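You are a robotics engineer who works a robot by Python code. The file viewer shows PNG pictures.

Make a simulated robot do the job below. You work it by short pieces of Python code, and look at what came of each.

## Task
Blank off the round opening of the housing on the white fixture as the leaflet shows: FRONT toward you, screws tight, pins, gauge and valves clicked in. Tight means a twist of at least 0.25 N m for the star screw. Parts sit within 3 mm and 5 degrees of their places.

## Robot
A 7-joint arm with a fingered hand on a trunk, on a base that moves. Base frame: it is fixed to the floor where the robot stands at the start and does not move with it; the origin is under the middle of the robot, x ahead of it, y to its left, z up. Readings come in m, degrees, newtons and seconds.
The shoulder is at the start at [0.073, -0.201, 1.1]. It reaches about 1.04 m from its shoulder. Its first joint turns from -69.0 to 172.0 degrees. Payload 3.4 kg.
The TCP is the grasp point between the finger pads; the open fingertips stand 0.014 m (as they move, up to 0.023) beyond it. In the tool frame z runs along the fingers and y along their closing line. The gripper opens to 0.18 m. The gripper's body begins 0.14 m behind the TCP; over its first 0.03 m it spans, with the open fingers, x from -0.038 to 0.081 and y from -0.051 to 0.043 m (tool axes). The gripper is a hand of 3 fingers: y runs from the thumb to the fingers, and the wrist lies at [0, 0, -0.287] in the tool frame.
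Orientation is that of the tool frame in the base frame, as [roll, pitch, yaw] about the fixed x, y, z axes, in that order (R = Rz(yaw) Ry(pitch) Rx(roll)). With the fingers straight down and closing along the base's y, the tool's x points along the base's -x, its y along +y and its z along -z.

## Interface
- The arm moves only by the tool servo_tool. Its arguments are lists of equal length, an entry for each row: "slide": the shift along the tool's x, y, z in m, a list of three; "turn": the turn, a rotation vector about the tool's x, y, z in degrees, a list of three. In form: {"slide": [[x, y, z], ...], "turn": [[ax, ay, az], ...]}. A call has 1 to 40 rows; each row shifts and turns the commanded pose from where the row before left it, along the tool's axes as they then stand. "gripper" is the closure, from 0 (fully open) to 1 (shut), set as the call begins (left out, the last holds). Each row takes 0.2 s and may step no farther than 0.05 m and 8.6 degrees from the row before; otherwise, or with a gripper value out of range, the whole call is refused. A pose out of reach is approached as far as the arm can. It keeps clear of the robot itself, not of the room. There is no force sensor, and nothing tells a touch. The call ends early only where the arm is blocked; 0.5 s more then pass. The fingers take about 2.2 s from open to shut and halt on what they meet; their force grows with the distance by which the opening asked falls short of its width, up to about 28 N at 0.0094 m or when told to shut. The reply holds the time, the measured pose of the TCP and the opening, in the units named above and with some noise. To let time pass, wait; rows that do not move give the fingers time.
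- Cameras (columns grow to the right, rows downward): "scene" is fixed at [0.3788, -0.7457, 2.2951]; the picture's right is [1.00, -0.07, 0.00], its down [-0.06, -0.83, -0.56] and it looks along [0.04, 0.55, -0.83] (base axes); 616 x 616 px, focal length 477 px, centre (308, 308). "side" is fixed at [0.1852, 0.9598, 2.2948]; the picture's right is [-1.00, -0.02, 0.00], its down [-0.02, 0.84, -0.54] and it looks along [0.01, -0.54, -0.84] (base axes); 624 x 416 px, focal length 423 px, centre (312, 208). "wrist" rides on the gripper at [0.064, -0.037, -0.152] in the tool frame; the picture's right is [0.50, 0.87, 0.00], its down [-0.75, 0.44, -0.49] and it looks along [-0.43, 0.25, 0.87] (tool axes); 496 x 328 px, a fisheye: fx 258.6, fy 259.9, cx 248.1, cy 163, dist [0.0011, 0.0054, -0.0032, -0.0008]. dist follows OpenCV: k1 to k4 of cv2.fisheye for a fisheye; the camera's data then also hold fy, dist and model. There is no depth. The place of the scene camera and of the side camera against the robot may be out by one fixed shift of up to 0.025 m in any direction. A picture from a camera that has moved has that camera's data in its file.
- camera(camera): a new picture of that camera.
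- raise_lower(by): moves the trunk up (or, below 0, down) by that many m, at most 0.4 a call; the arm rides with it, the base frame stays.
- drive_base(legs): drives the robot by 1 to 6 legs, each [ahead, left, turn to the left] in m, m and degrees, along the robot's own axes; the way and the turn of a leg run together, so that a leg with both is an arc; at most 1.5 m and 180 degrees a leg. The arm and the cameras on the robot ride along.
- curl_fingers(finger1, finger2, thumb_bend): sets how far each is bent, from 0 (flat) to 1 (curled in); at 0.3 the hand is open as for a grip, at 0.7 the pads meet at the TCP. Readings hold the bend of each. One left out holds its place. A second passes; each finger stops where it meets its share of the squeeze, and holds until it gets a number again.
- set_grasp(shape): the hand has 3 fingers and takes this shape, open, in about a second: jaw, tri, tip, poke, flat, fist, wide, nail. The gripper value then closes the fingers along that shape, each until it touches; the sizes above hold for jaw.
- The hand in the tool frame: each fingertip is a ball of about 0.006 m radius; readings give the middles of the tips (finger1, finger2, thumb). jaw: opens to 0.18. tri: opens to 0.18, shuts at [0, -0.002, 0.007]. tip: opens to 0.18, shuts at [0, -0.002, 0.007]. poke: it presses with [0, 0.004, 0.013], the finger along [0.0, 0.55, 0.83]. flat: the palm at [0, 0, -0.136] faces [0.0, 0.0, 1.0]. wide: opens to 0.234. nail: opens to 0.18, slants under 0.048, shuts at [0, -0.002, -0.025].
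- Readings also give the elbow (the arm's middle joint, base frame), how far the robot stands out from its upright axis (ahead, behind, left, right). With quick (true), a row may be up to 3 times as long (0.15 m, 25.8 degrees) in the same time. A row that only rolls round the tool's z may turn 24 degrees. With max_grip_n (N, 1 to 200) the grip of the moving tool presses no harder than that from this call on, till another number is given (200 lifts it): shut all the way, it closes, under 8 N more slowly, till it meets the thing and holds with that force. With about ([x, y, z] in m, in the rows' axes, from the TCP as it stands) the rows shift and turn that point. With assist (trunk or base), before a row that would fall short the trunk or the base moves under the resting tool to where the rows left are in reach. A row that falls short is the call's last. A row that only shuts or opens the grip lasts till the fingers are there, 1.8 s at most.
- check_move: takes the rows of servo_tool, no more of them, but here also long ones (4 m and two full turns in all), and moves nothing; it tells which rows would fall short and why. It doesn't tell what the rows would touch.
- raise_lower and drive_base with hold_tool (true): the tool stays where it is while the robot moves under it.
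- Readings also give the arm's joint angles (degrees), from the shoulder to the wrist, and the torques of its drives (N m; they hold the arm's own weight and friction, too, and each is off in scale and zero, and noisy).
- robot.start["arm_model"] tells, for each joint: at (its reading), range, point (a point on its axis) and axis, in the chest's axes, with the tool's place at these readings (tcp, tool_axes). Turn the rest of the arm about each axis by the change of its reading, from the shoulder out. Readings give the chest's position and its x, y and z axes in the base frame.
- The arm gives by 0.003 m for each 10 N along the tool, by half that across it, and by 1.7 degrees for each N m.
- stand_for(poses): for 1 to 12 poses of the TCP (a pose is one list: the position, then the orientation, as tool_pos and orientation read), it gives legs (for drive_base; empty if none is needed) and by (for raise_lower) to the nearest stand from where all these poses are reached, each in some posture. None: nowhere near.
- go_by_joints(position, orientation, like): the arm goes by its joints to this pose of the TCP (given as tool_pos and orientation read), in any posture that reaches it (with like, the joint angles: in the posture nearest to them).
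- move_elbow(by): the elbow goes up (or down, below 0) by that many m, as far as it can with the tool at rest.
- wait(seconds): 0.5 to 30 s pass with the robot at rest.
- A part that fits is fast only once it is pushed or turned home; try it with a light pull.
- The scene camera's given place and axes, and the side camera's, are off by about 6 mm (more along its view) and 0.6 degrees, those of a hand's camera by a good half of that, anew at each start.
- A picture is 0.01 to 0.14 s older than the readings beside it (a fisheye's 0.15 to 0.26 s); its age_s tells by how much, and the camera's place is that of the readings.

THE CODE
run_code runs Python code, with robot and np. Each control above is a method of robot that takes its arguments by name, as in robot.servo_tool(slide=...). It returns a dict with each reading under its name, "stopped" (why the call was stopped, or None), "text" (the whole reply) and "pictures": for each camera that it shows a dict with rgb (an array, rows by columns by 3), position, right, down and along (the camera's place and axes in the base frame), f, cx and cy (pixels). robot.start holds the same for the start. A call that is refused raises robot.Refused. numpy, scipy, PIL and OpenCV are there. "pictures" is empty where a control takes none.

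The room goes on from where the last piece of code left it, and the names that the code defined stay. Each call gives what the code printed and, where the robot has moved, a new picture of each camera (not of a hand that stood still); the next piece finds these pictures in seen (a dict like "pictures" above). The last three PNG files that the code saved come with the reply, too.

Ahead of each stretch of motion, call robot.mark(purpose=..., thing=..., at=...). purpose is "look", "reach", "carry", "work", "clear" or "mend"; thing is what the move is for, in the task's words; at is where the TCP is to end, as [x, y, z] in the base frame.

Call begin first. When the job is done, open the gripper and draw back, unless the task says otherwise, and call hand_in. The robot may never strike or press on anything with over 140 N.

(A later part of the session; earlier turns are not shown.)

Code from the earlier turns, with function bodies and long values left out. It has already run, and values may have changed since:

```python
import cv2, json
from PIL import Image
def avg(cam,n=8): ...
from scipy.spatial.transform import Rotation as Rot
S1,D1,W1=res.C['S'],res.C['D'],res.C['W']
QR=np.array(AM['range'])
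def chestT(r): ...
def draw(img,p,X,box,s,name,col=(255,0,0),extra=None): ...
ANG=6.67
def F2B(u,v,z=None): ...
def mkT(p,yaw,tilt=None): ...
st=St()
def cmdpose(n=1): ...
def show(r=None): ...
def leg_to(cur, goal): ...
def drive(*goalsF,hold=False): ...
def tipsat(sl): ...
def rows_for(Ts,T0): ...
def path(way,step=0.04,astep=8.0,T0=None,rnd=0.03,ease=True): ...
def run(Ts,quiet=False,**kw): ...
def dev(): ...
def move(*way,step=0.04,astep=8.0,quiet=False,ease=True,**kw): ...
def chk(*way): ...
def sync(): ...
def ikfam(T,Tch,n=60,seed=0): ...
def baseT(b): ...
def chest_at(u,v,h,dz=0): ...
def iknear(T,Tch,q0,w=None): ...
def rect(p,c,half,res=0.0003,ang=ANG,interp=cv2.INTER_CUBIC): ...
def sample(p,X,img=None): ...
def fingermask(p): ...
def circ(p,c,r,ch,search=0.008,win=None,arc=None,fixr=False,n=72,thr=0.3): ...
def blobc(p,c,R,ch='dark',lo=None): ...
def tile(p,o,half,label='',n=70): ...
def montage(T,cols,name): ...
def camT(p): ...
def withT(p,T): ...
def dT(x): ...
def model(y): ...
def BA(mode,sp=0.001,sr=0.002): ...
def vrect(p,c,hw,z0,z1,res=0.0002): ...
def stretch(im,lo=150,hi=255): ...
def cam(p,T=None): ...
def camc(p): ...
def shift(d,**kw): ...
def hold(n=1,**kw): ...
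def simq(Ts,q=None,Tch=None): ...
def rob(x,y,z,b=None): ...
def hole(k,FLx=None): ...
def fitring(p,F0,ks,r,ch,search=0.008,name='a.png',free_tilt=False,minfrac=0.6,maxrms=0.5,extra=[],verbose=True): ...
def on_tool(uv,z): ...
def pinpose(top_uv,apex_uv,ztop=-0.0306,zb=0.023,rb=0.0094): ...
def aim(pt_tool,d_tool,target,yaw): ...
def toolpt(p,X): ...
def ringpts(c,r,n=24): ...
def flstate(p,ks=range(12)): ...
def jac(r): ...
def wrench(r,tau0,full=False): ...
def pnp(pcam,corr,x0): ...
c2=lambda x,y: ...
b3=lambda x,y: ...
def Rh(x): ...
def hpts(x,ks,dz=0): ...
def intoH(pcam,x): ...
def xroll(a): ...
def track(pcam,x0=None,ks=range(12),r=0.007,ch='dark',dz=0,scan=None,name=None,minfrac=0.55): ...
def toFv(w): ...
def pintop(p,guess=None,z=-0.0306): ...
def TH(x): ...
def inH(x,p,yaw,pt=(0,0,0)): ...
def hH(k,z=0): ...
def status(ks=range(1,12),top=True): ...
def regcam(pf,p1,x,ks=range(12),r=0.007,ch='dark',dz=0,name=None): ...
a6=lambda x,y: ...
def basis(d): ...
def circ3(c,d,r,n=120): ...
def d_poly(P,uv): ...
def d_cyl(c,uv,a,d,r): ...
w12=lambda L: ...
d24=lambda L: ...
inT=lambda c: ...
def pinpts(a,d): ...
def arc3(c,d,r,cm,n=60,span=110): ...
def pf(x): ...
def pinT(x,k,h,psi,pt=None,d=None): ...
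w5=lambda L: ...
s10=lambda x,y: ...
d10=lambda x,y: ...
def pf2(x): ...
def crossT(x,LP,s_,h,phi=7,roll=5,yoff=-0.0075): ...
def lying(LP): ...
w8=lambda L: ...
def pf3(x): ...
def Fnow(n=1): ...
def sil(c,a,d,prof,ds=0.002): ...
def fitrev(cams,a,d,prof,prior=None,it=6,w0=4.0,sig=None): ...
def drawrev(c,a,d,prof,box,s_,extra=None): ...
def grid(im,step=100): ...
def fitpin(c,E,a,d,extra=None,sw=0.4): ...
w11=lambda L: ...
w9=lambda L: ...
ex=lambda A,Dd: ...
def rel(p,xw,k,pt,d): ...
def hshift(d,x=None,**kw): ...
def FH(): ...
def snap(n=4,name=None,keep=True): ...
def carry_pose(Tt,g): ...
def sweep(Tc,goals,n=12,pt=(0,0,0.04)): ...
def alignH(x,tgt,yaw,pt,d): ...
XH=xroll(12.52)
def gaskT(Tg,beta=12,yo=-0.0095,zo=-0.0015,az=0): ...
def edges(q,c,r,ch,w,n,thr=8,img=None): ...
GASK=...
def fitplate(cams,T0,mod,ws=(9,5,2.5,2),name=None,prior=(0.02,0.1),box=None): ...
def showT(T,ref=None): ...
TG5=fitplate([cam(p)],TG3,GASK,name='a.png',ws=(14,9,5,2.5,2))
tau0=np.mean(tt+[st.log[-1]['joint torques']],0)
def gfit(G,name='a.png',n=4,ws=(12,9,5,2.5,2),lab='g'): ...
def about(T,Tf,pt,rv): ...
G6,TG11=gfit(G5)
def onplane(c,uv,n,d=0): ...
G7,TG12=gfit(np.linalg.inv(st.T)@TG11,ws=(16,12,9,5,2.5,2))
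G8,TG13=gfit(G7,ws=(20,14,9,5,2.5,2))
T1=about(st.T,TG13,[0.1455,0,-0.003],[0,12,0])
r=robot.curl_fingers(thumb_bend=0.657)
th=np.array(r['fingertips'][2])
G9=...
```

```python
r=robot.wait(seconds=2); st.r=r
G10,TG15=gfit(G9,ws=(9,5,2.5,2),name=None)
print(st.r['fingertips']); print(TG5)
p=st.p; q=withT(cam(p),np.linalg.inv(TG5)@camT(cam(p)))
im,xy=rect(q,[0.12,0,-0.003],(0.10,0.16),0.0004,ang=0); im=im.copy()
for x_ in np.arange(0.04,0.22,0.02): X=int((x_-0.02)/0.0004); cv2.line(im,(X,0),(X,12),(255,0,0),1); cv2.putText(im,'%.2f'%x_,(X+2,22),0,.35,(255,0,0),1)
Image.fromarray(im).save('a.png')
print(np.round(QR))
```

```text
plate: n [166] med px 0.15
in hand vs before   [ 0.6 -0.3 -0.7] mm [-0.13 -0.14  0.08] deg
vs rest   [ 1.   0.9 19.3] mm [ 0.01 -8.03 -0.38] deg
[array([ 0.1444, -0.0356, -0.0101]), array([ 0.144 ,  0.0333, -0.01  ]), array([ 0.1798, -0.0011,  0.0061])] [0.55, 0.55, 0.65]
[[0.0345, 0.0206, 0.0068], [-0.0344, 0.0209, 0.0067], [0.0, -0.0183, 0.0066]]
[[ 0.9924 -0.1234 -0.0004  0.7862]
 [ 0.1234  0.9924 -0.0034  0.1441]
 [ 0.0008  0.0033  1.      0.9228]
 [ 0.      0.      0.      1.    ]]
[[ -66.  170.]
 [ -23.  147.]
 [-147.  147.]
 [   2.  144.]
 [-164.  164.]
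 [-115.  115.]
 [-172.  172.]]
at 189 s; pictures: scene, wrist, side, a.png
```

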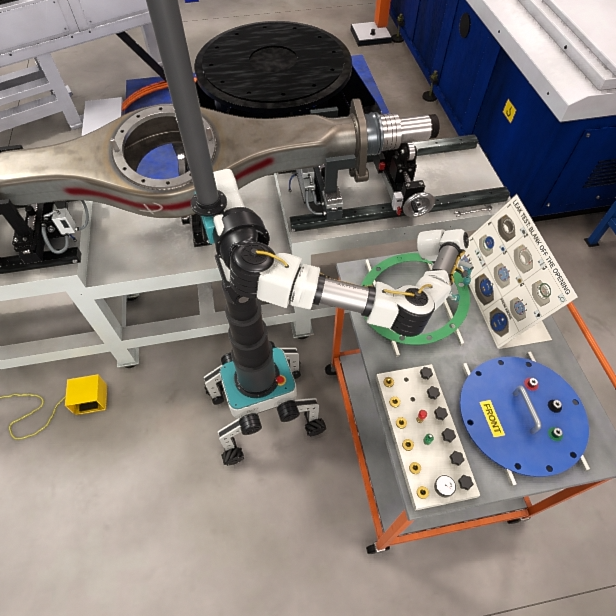

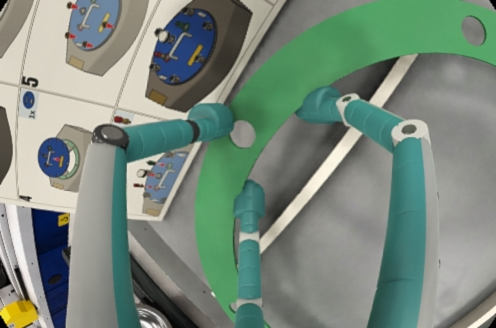

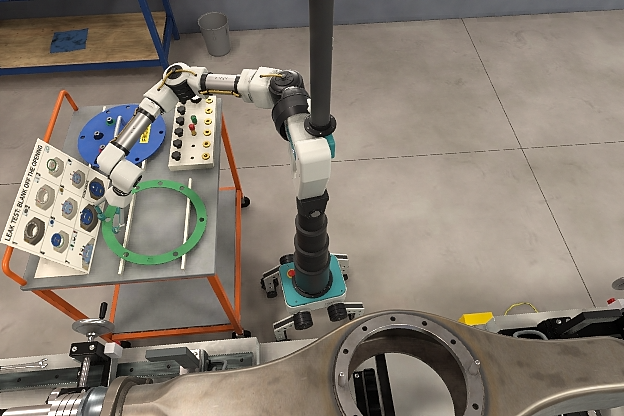

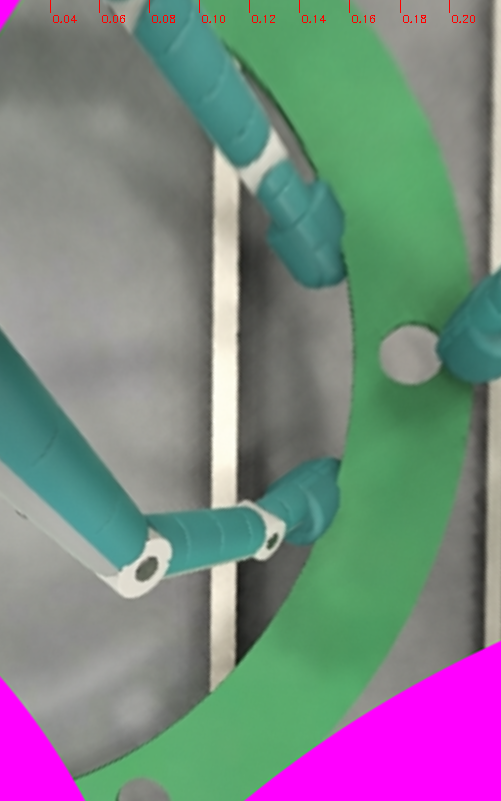

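```python
FT=np.array([0,0.0207,0.0068])
def levT(Tg,beta,az,xt,zt):
    T=mkT([0,0,0],-90); T[:3,:3]=Rot.from_euler('y',-beta,degrees=True).as_matrix()@T[:3,:3]
    T[:3,3]=np.array([xt,0,zt])-T[:3,:3]@FT; return Tg@dT([0,0,0,0,0,np.radians(az)])@T
TGr=TG5@dT([0.003,0.001,0,0,0,np.radians(-0.4)])
Ta=levT(TGr,46,0,0.1465,-0.0105); Tb=levT(TGr,46,0,0.148,-0.0135); Tc_=levT(TGr,46,7,0.154,-0.0135)
print(np.round(simq([Ta,Tb,Tc_]),1)); chk(Ta,Tb,Tc_)
TGF=TH(XH)@dT([0,0,0.003,0,0,np.pi/2])
for g in [(-0.13,-0.63,100),(-0.10,-0.66,95),(-0.2,-0.66,90),(-0.05,-0.66,100)]:
    out=[]
    for hz in (0.075,0.02):
        Tf_=levT(TGF@dT([0,0,hz,0,0,0]),42,7,0.154,-0.0135)
        Tch=chestT(st.r); Tch=baseT(np.r_[F2B(g[0],g[1]),g[2]+ANG])@np.linalg.inv(baseT(st.r['robot x, y, heading']))@Tch
        print(g,hz,np.round(simq([Tf_],Tch=Tch)[0],2) if False else np.round(iknear(Tf_,Tch,st.r['joint angles'])[0],0))
```

```text
[[  73.7   36.4  -97.5   87.1 -151.8   58.3   84.4    0.     0.6   -1.     1.3]
 [  73.5   36.2  -97.5   86.5 -152.    57.9   84.4    0.     0.6   -1.     1.3]
 [  74.3   36.3  -98.7   85.4 -150.3   51.4   78.9    0.     0.6   -1.     1.3]]
every row is in reach
fingertips at the last pose, as now bent (base frame): [[0.947, 0.148, 0.909], [0.93, 0.216, 0.909], [0.965, 0.188, 0.937]]
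(-0.13, -0.63, 100) 0.075 [ 101.   55.  -89.  102. -126.   65.   56.]
(-0.13, -0.63, 100) 0.02 [  96.   55.  -91.  101. -131.   61.   59.]
(-0.1, -0.66, 95) 0.075 [ 100.   42.  -90.   91. -126.   62.   55.]
(-0.1, -0.66, 95) 0.02 [  96.   42.  -92.   90. -130.   58.   58.]
(-0.2, -0.66, 90) 0.075 [  99.   47.  -89.   88. -120.   55.   43.]
(-0.2, -0.66, 90) 0.02 [  95.   46.  -91.   87. -124.   50.   46.]
(-0.05, -0.66, 100) 0.075 [ 101.   43.  -90.   93. -128.   67.   60.]
(-0.05, -0.66, 100) 0.02 [  97.   42.  -92.   91. -132.   63.   63.]
at 189 s; pictures: scene, wrist, side
```

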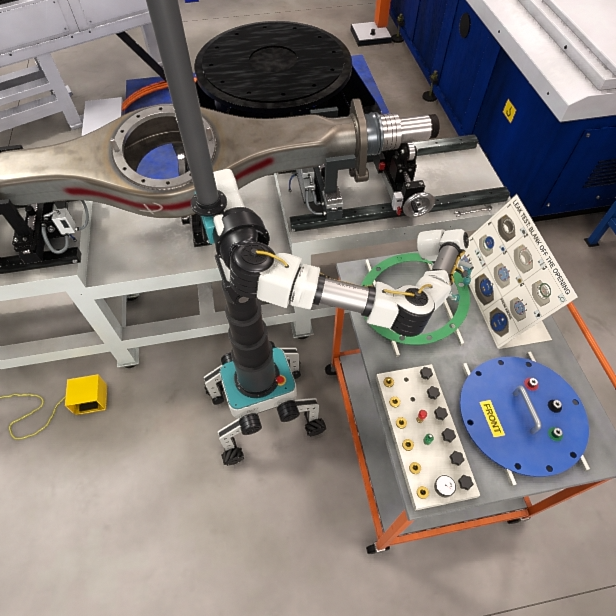

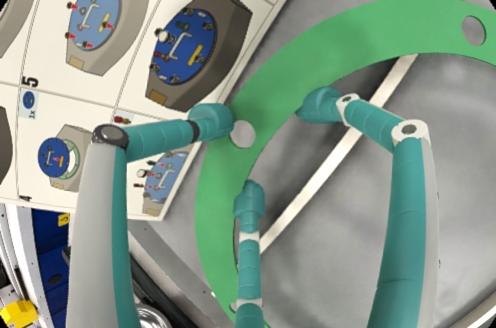

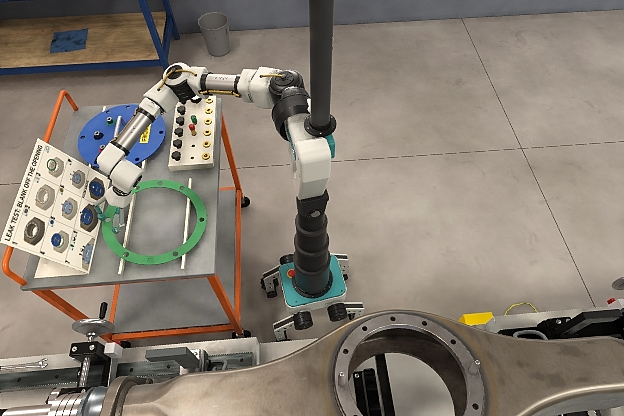

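```python
TGr=TG5@dT([0.014,0.001,0,0,0,np.radians(-0.4)])
Ta=levT(TGr,43,0,0.1455,-0.0100); Tb=levT(TGr,43,0,0.1465,-0.0135)
robot.mark(purpose='mend',thing='gasket',at=list(map(float,Tb[:3,3])))
move(Ta,Tb,step=0.007,astep=2.5)
G11,TG16=gfit(np.linalg.inv(st.T)@TGr,ws=(20,14,9,5,2.5,2))
print(st.r['fingertips'])
```

```text
t 191.1 pos [0.9535, 0.1651, 0.9291] ori [-137.2, 0.3, -83.1] w 0.037 q [76.6, 35.0, -100.0, 82.2, -144.3, 54.8, 80.2] base [0.2015, 0.1344, 15.7] stop None
  meas-cmd mm [-2.38  0.02  0.61  0.08  0.26  0.22]
  plate: n [171] med px 0.19
in hand vs before   [-1.9  0.5 -3.7] mm [ 0.35 -1.04  0.2 ] deg
vs rest   [12.1  1.  -3.1] mm [ 0.45 -0.8   0.01] deg
[array([ 0.1481, -0.0356, -0.0122]), array([ 0.1491,  0.0343, -0.0122]), array([ 0.177 , -0.001 ,  0.0138])] [0.55, 0.55, 0.65]
[[0.0345, 0.0206, 0.0068], [-0.0354, 0.0198, 0.007], [0.0, -0.0183, 0.0066]]
at 191 s; pictures: scene, wrist, side, a.png
```

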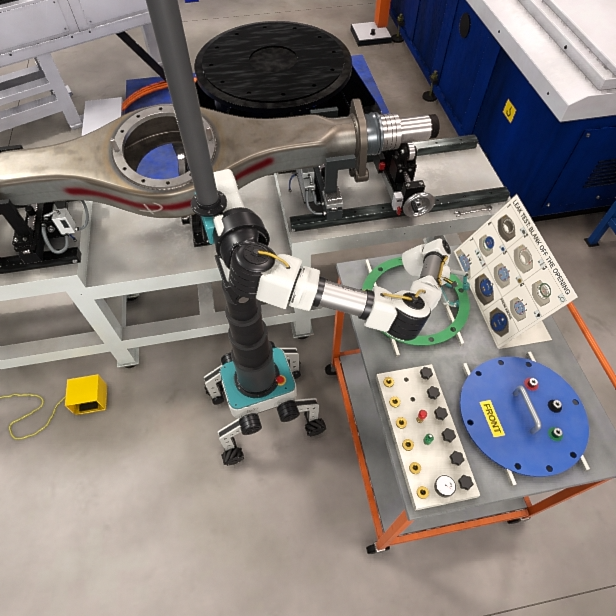

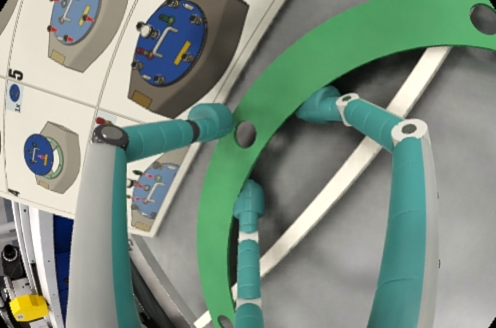

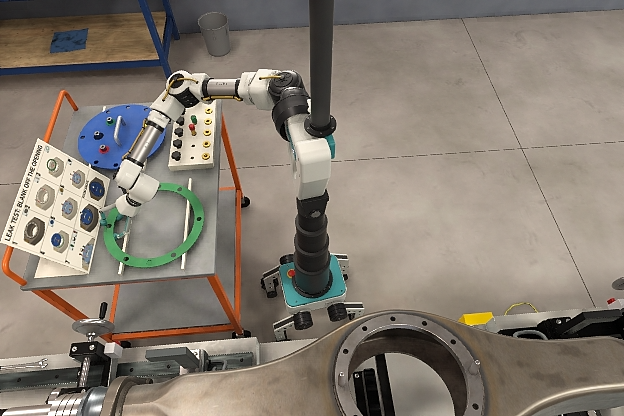

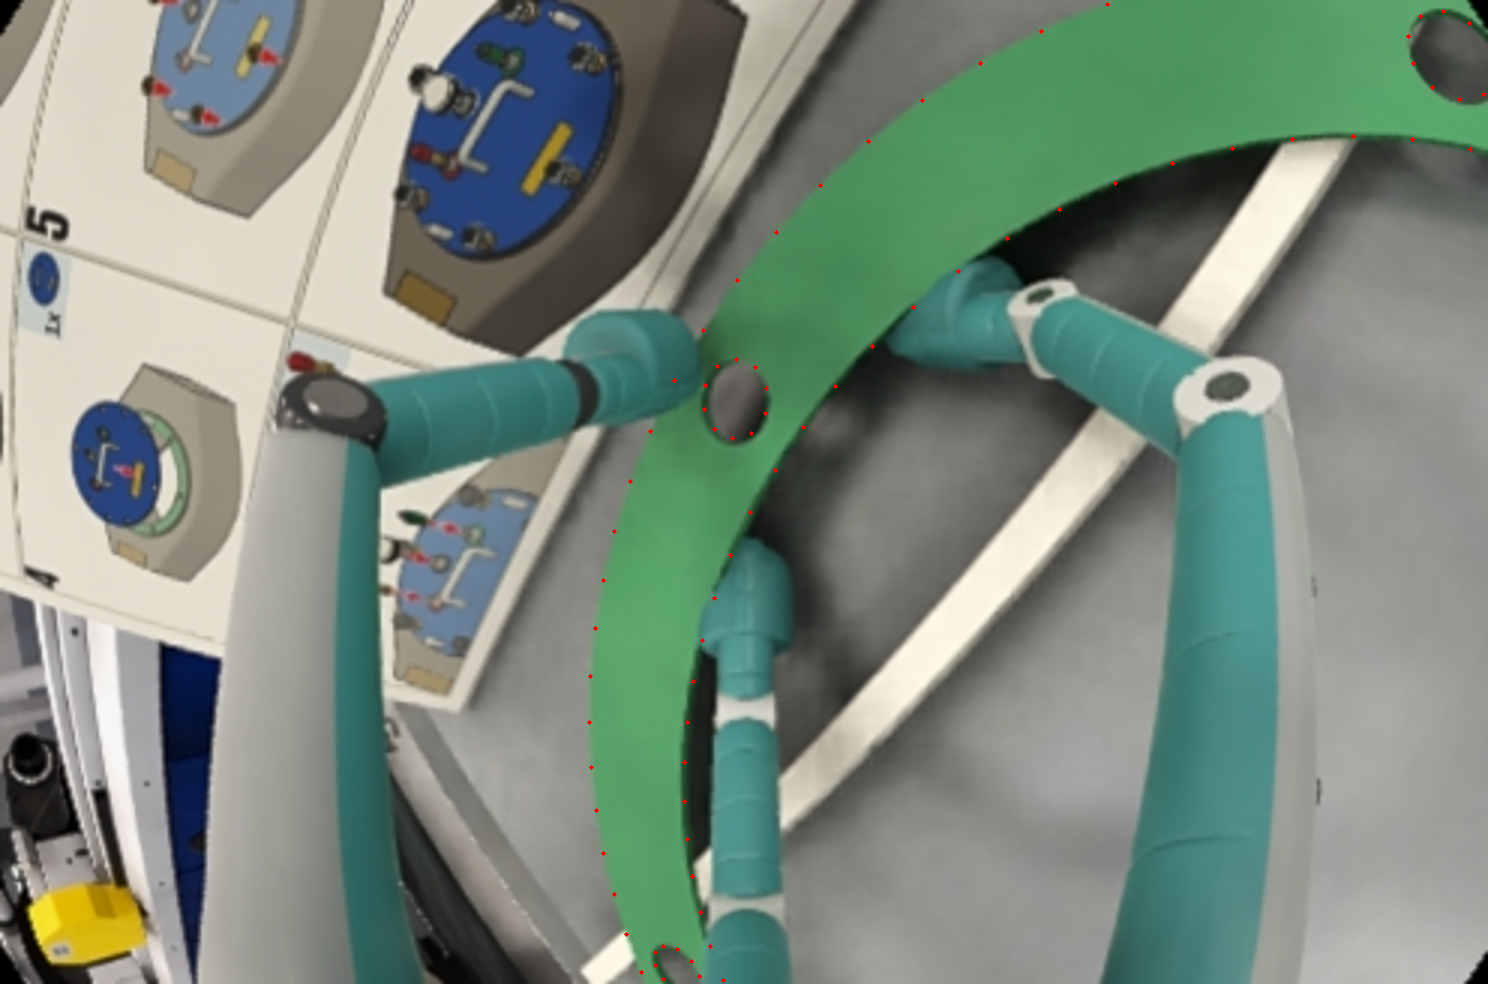

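```python
TGr2=TG5@dT([0.0121,0.001,-0.001,0,0,0])
W_=[levT(TGr2,43,0.5,0.147,-0.0148),levT(TGr2,43,6,0.148,-0.015),levT(TGr2,43,7,0.154,-0.015)]
robot.mark(purpose='mend',thing='gasket',at=list(map(float,W_[-1][:3,3])))
move(*W_,step=0.007,astep=2.5,ease=False)
G12,TG17=gfit(np.linalg.inv(st.T)@TG16,ws=(14,9,5,2.5,2))
def tipsG(G): 
    for t in st.r['fingertips']:
        x=(np.linalg.inv(G)@np.r_[t,1])[:3]; print('  r %.1f az %.1f z %.1f'%(np.hypot(*x[:2])*1000,np.degrees(np.arctan2(x[1],x[0])),x[2]*1000),end=';')
    print(' lean',round(float(np.degrees(np.arccos(-G[2,2]))),1))
tipsG(G12)
```

```text
t 192.5 pos [0.9578, 0.1864, 0.927] ori [-137.1, 0.2, -76.1] w 0.0369 q [76.7, 34.6, -100.6, 80.4, -142.6, 48.7, 73.7] base [0.2015, 0.1344, 15.7] stop None
  meas-cmd mm [ 0.18 -0.21  0.93 -0.03  0.17 -0.19]
  plate: n [163] med px 0.18
in hand vs before   [1.  0.  0.3] mm [-0.15  0.28  0.51] deg
vs rest   [13.1  1.5 -2.3] mm [ 0.3  -0.35  0.33] deg
[array([ 0.1561, -0.0173, -0.0136]), array([ 0.1487,  0.0526, -0.0144]), array([0.1803, 0.0207, 0.0118])] [0.55, 0.55, 0.65]
  r 157.1 az -6.3 z -13.6;  r 157.7 az 19.5 z -14.4;  r 181.5 az 6.5 z 11.8; lean 42.4
at 192 s; pictures: scene, wrist, side, a.png
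```

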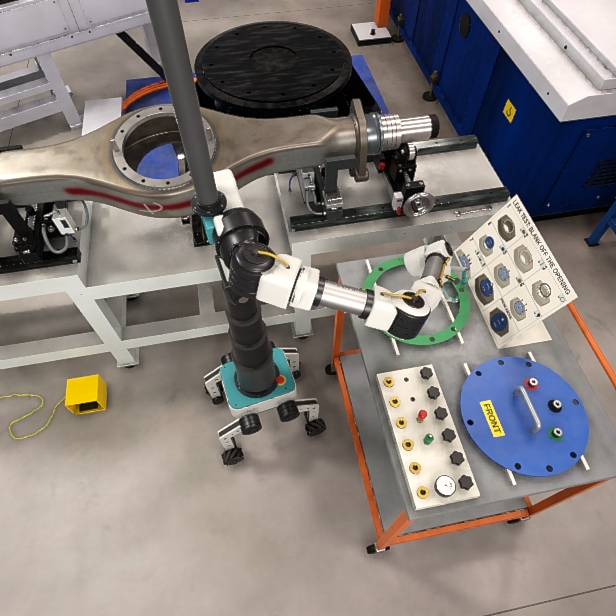

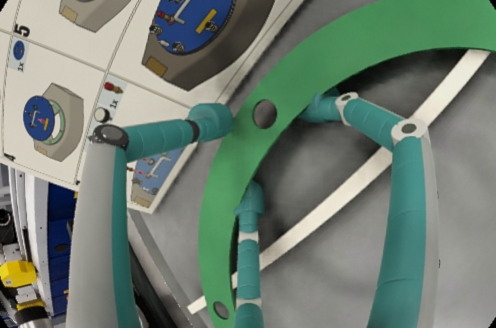

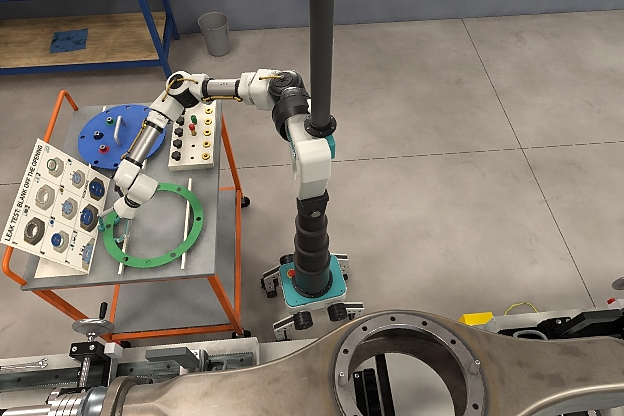

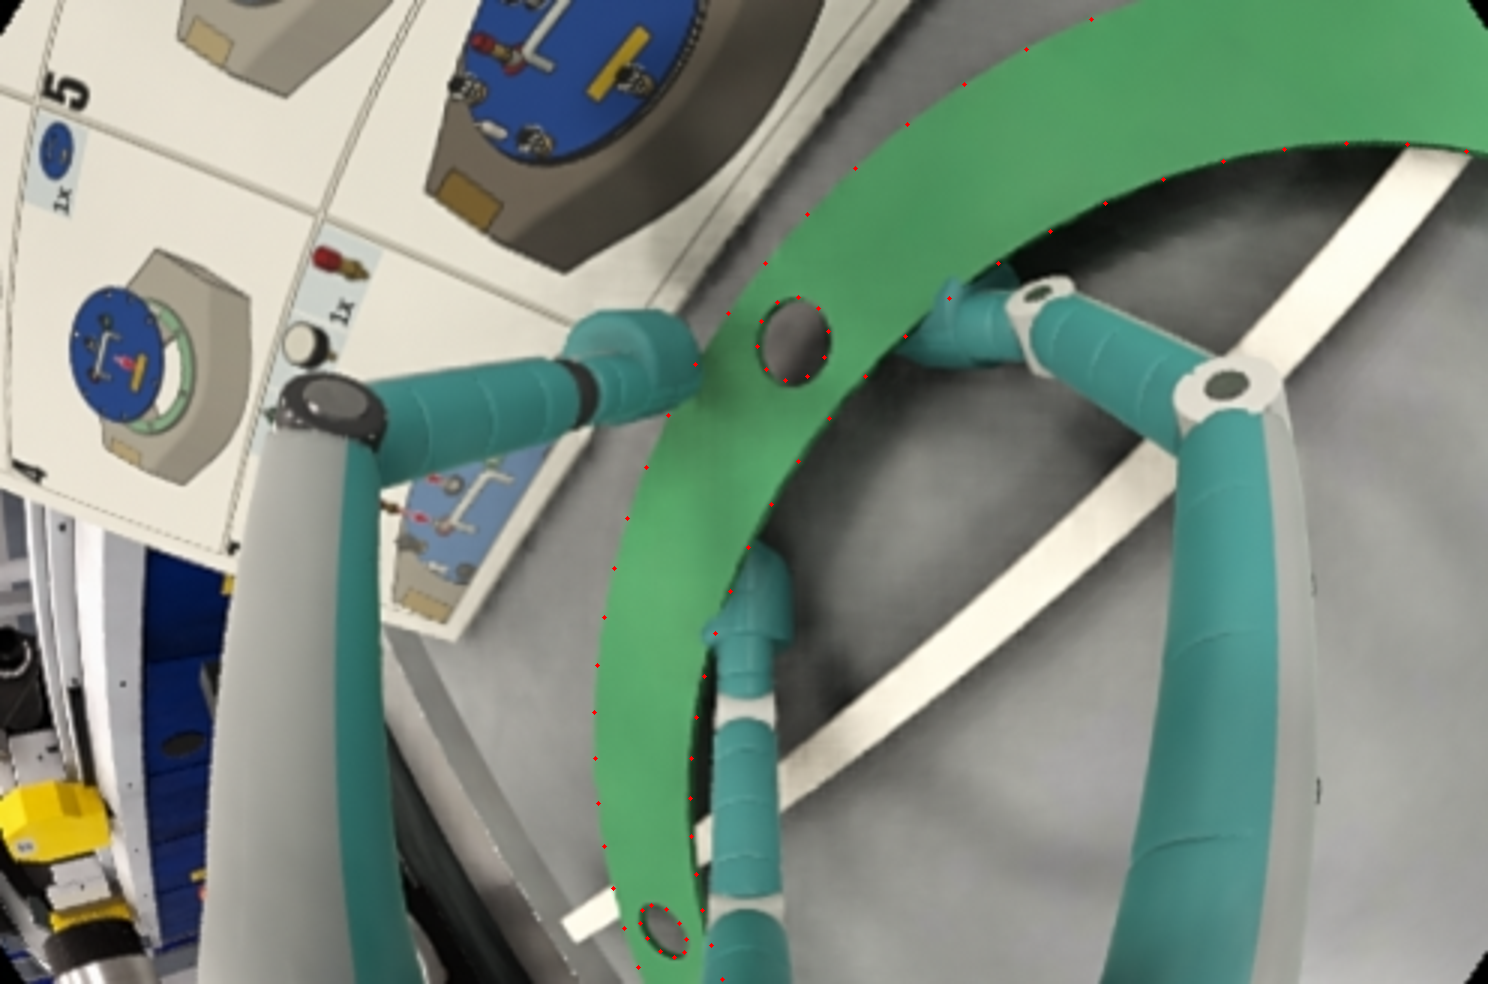

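```python
robot.mark(purpose='carry',thing='gasket',at=list(map(float,st.T[:3,3]+[0,0,0.04])))
r=robot.curl_fingers(thumb_bend=0.70); st.r=r; print(r['bend'],r['fingertips'])
shift([0,0,0.04],step=0.012)
G13,TG18=gfit(G12,ws=(20,14,9,5,2.5,2)); tipsG(G13)
```

```text
[0.55, 0.55, 0.7] [[0.0345, 0.0207, 0.0073], [-0.0354, 0.0198, 0.007], [-0.0001, -0.0056, 0.0071]]
t 195.6 pos [0.9583, 0.186, 0.9648] ori [-136.9, 0.1, -76.1] w 0.0291 q [80.0, 36.4, -100.4, 83.7, -139.6, 51.1, 72.1] base [0.2015, 0.1345, 15.7] stop None
  meas-cmd mm [ 0.68 -0.61 -1.27 -0.07 -0.05 -0.19]
  plate: n [151] med px 0.15
in hand vs before   [  2.6   1.3 -20.9] mm [-0.02 -6.99 -0.42] deg
vs rest   [15.9  3.  16.3] mm [ 0.22 -7.55 -0.1 ] deg
[array([ 0.1532, -0.0171, -0.0128]), array([ 0.1441,  0.0515, -0.0139]), array([0.1721, 0.0196, 0.0016])] [0.55, 0.55, 0.7]
  r 154.1 az -6.4 z -12.8;  r 153.0 az 19.7 z -13.9;  r 173.2 az 6.5 z 1.6; lean 35.5
at 196 s; pictures: scene, wrist, side, a.png
```

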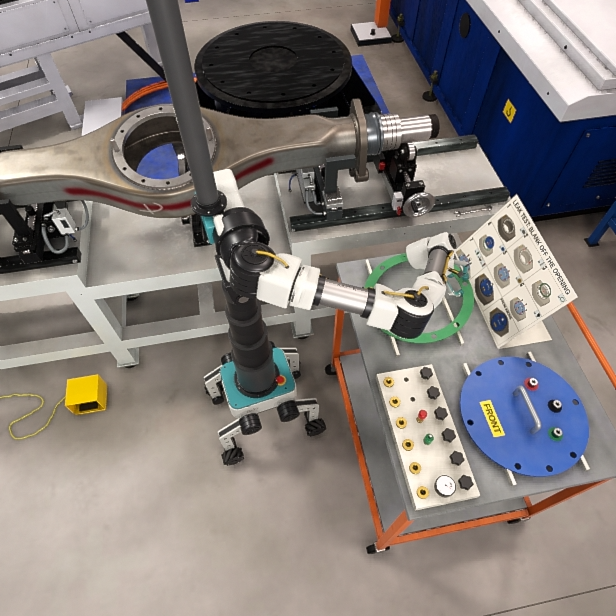

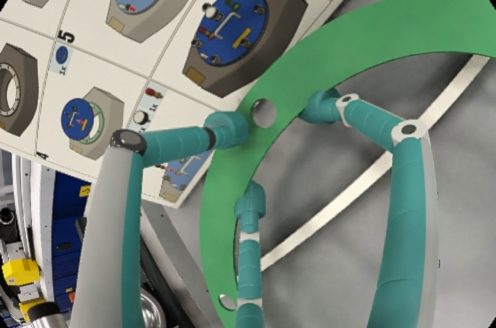

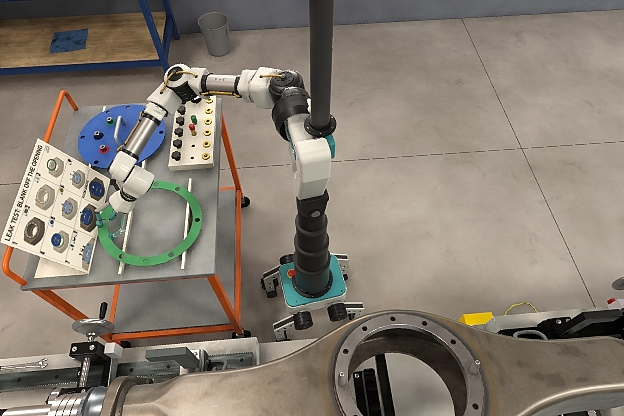

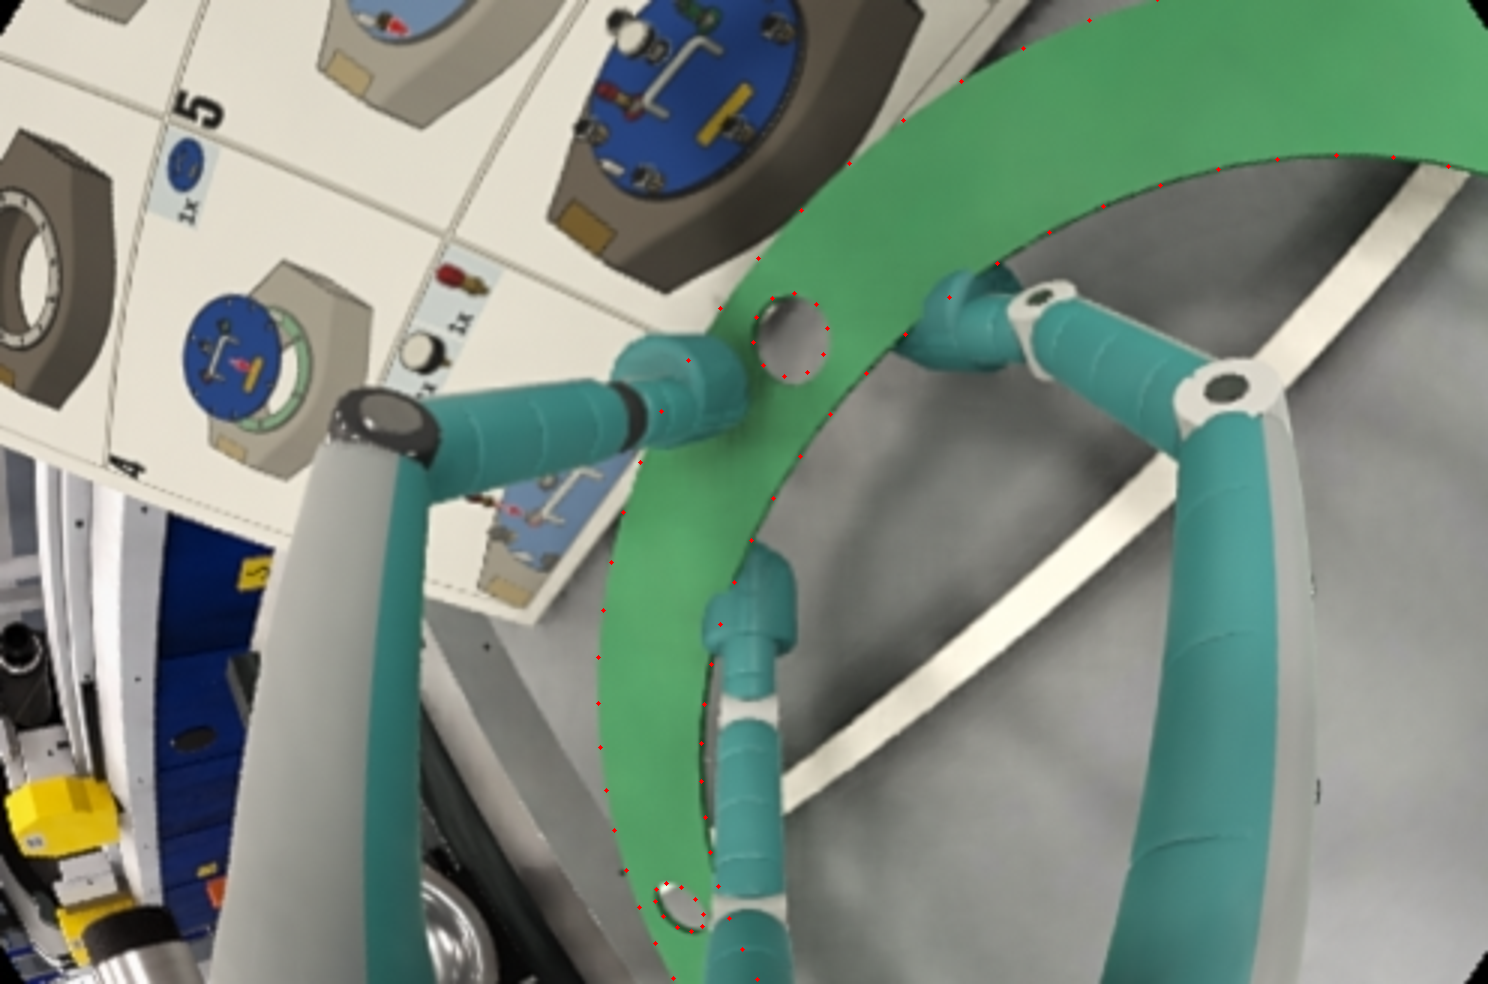

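```python
robot.mark(purpose='carry',thing='gasket',at=list(map(float,st.T[:3,3]+[0,0,0.025])))
shift([0,0,0.025],step=0.009)
G14,TG19=gfit(G13,ws=(20,14,9,5,2.5,2)); tipsG(G14); print(st.r['fingertips'])
```

```text
t 196.9 pos [0.9571, 0.1871, 0.9907] ori [-136.9, 0.1, -76.1] w 0.0292 q [81.9, 37.4, -99.5, 85.6, -137.6, 53.1, 70.7] base [0.2015, 0.1344, 15.7] stop None
  meas-cmd mm [-0.52  0.49 -0.37 -0.07 -0.05 -0.19]
  plate: n [147] med px 0.14
in hand vs before   [  2.3   0.4 -13.4] mm [-0.06 -4.25 -0.06] deg
vs rest   [20.   3.6 28.3] mm [  0.16 -11.8   -0.17] deg
[array([ 0.1505, -0.0173, -0.0106]), array([ 0.1413,  0.0513, -0.0109]), array([0.1684, 0.019 , 0.004 ])] [0.55, 0.54, 0.7]
  r 151.5 az -6.6 z -10.6;  r 150.3 az 19.9 z -10.9;  r 169.5 az 6.4 z 4.0; lean 31.3
[[0.0345, 0.0207, 0.0073], [-0.0347, 0.0224, 0.0083], [0.0003, -0.0054, 0.0069]]
at 197 s; pictures: scene, wrist, side, a.png
```

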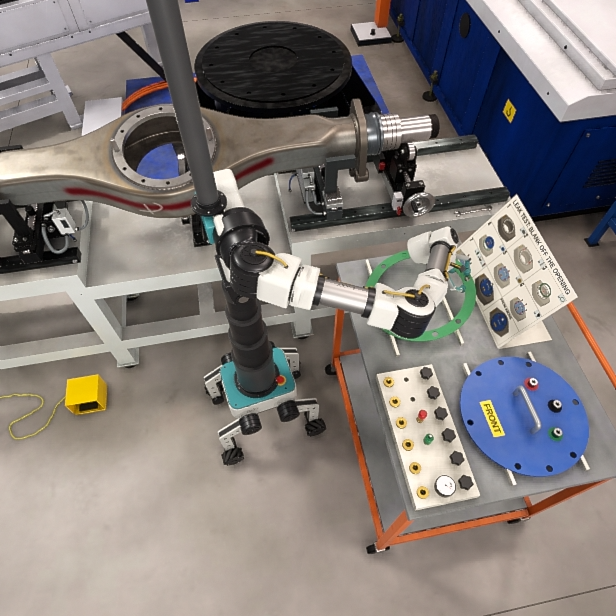

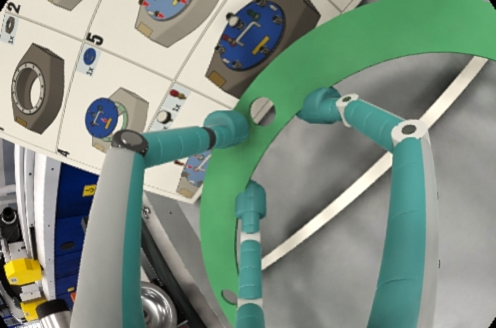

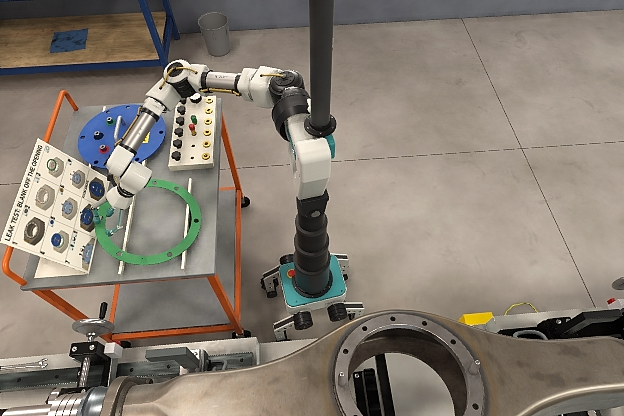

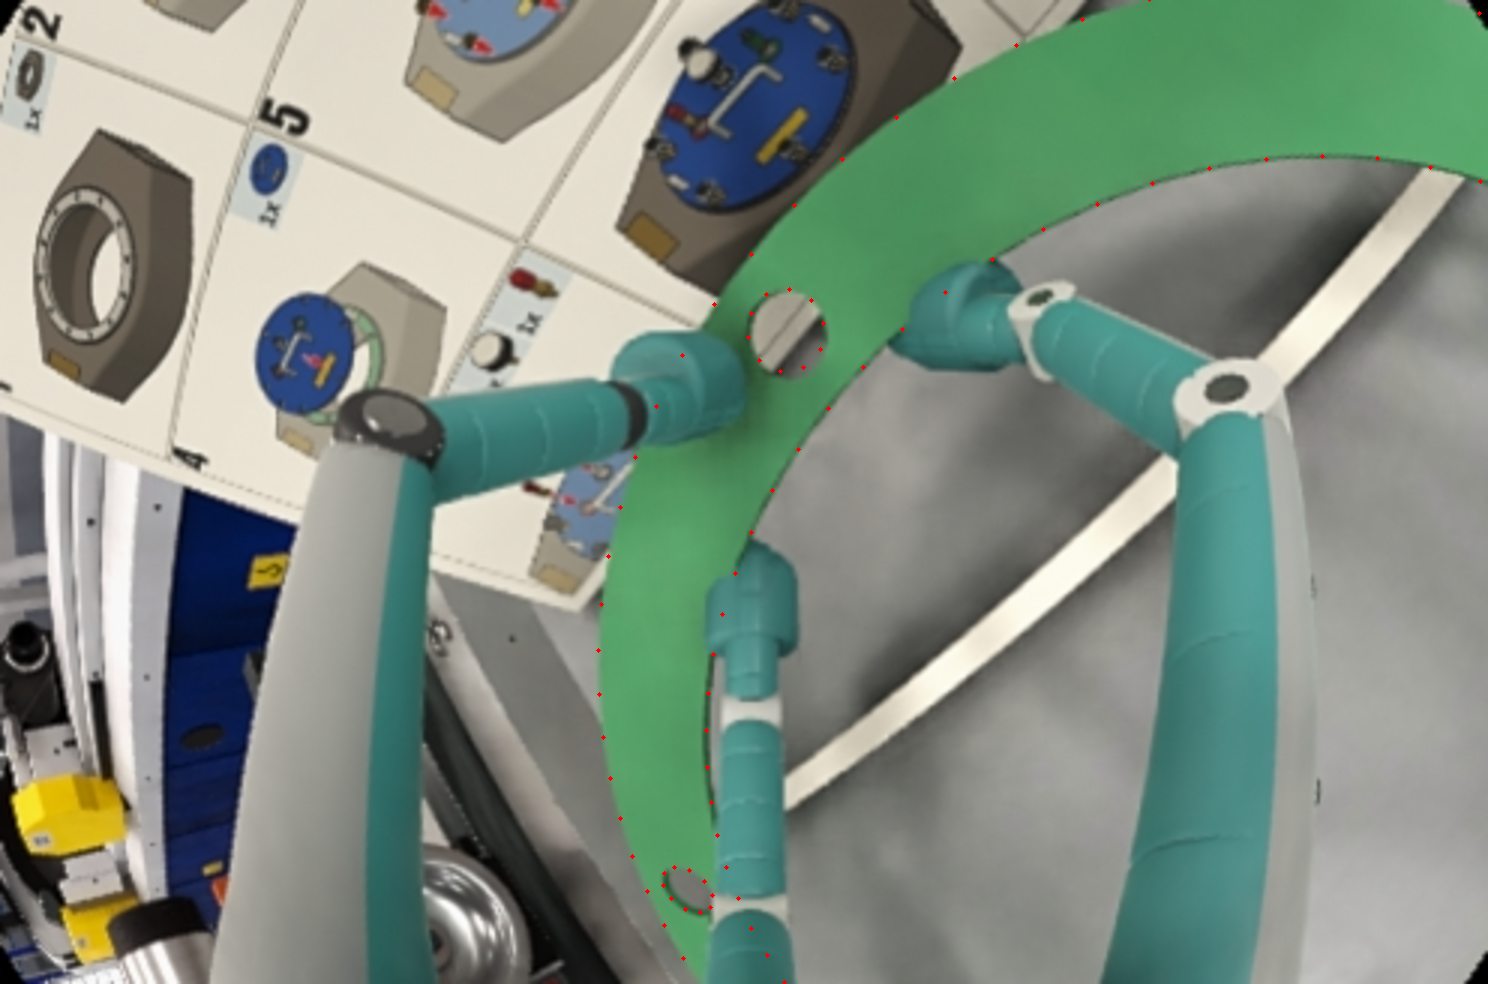

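```python
ps=avg('scene',8); pd=avg('side',8)
fx=[withT(ps,camT(S1)),withT(pd,camT(D1))]
T_rest=fitplate([S1,D1],TG5,GASK,ws=(14,9,5,2.5,2,2)); showT(T_rest,TG5)
TFx=fitplate(fx,TG19,GASK,ws=(14,9,5,2.5,2,2)); showT(TFx,T_rest)
D=np.linalg.inv(T_rest)@TFx
for x_ in (-0.185,-0.15,-0.135,-0.12): print(x_,np.round((D@[x_,0,0,1])[:3]*1000,1))
P=np.vstack([circ3(np.array(cc,float),np.array([0,0,1.]),r,max(n//4,8)) for cc,r,sg,n in GASK['circles']])
for c,nm,box in ((fx[0],'b.png',(340,240,490,360)),(fx[1],'c.png',(85,165,230,280))):
    im=draw(c['rgb'],c,P@TFx[:3,:3].T+TFx[:3,3],box,8,nm)
q=withT(D1,np.linalg.inv(T_rest)@camT(D1)); im,xy=rect(q,[0,0,-0.003],0.24,0.0006,ang=0); Image.fromarray(grid(im)).save('a.png')
```

```text
plate: n [324, 324] med px 0.12
   [-4.7 -1.5 -2.3] mm [-0.28 -0.11 -0.4 ] deg
  plate: n [183, 247] med px 0.11
   [19.3  2.7 28. ] mm [  0.12 -11.59   0.18] deg
-0.185 [-162.     2.2   -9.2]
-0.15 [-127.7    2.3   -2.2]
-0.135 [-113.     2.3    0.9]
-0.12 [-98.3   2.4   3.9]
at 197 s; pictures: b.png, c.png, a.png
```

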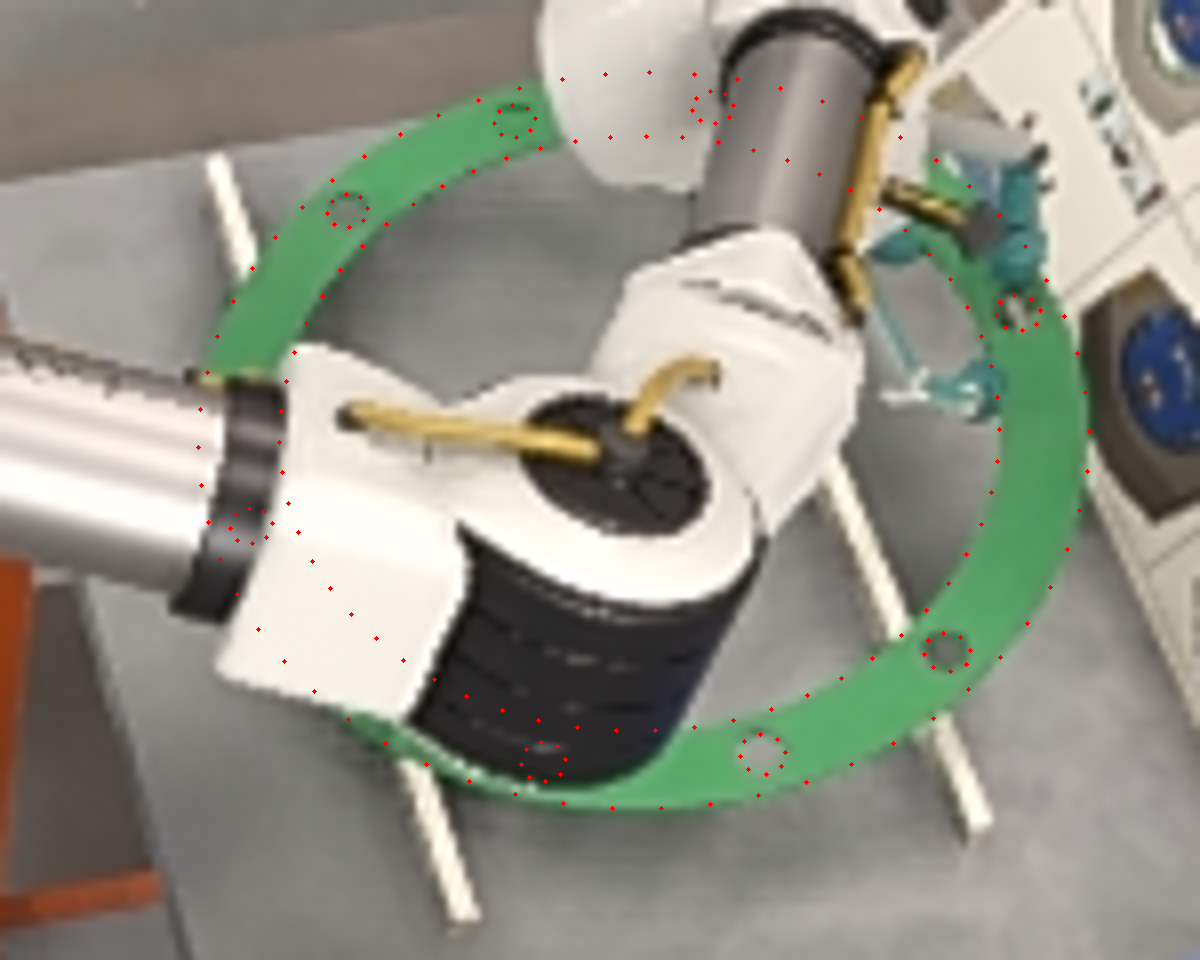

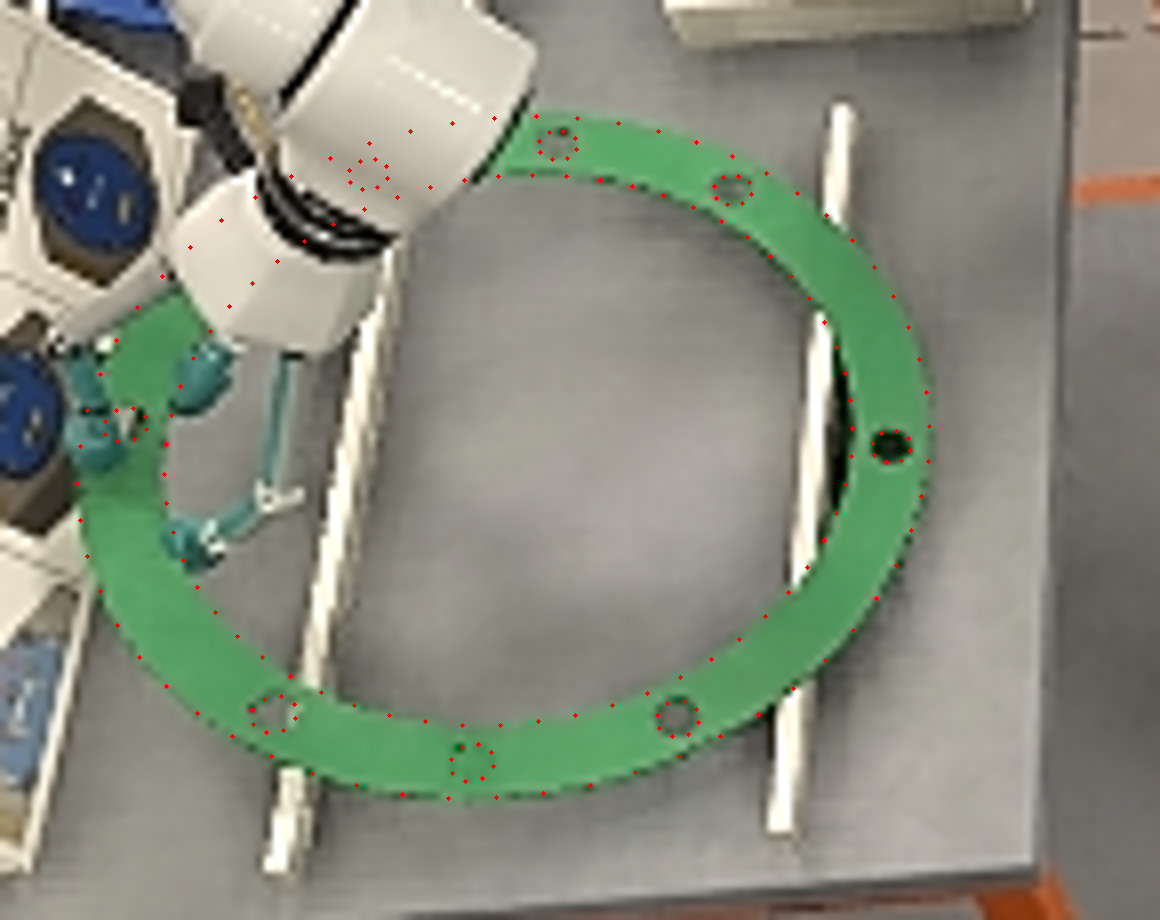

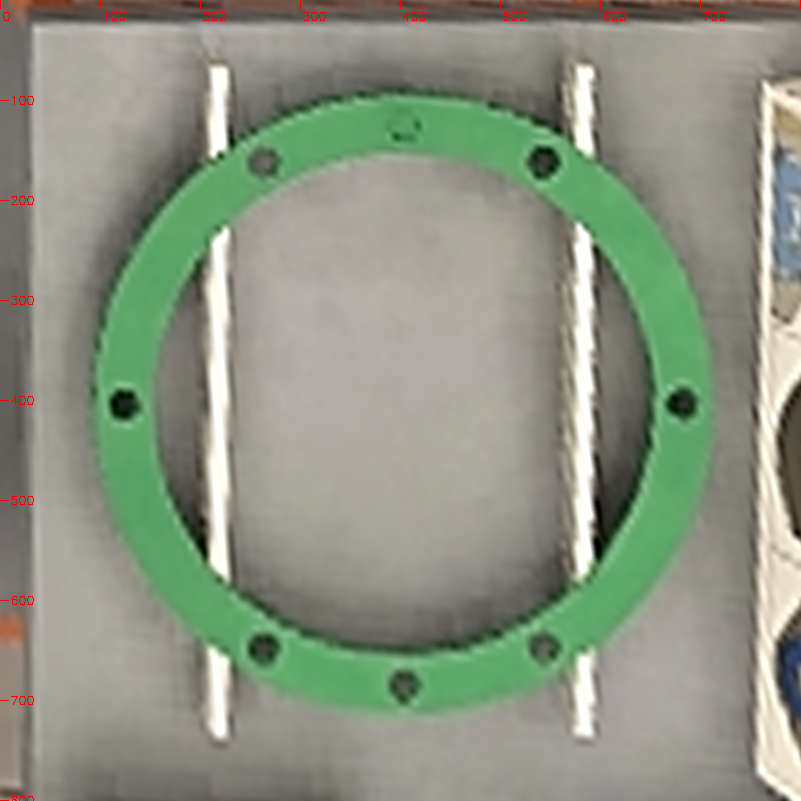

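```python
robot.mark(purpose='carry',thing='gasket',at=list(map(float,st.T[:3,3]+[0,0,0.012])))
shift([0,0,0.012],step=0.006)
G15,TG20=gfit(G14,ws=(14,9,5,2.5,2)); tipsG(G15); print(st.r['fingertips'])
def gfix(T0):
    ps=avg('scene',6); pd=avg('side',6); fx=[withT(ps,camT(S1)),withT(pd,camT(D1))]
    T=fitplate(fx,T0,GASK,ws=(14,9,5,2.5,2,2)); showT(T,T_rest); D=np.linalg.inv(T_rest)@T
    x_=(-0.115-D[0,3])/D[0,0]; print('height over near rail mm',round((D@[x_,0,0,1])[2]*1000,1)); return T
TFx=gfix(TG20)
```

```text
t 197.9 pos [0.9593, 0.1864, 1.0037] ori [-136.8, 0.3, -76.1] w 0.0291 q [83.1, 37.6, -99.8, 86.0, -136.6, 53.3, 70.3] base [0.2015, 0.1344, 15.7] stop None
  meas-cmd mm [ 1.68 -0.21  0.63  0.14 -0.1  -0.19]
  plate: n [147] med px 0.13
in hand vs before   [-0.3  1.8 -5.9] mm [-0.15 -1.89 -0.55] deg
vs rest   [20.9  5.5 34.2] mm [  0.27 -13.76  -0.76] deg
[array([ 0.1489, -0.0173, -0.0099]), array([ 0.1411,  0.0512, -0.01  ]), array([0.1688, 0.0188, 0.0044])] [0.55, 0.54, 0.7]
  r 149.9 az -6.6 z -9.9;  r 150.1 az 20.0 z -10.0;  r 169.8 az 6.4 z 4.4; lean 29.5
[[0.0339, 0.0224, 0.0066], [-0.035, 0.0224, 0.0088], [0.0003, -0.0054, 0.0069]]
  plate: n [184, 250] med px 0.1
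   [22.   3.3 34.1] mm [  0.18 -13.8   -0.32] deg
height over near rail mm 0.5
at 198 s; pictures: scene, wrist, side, a.png
```

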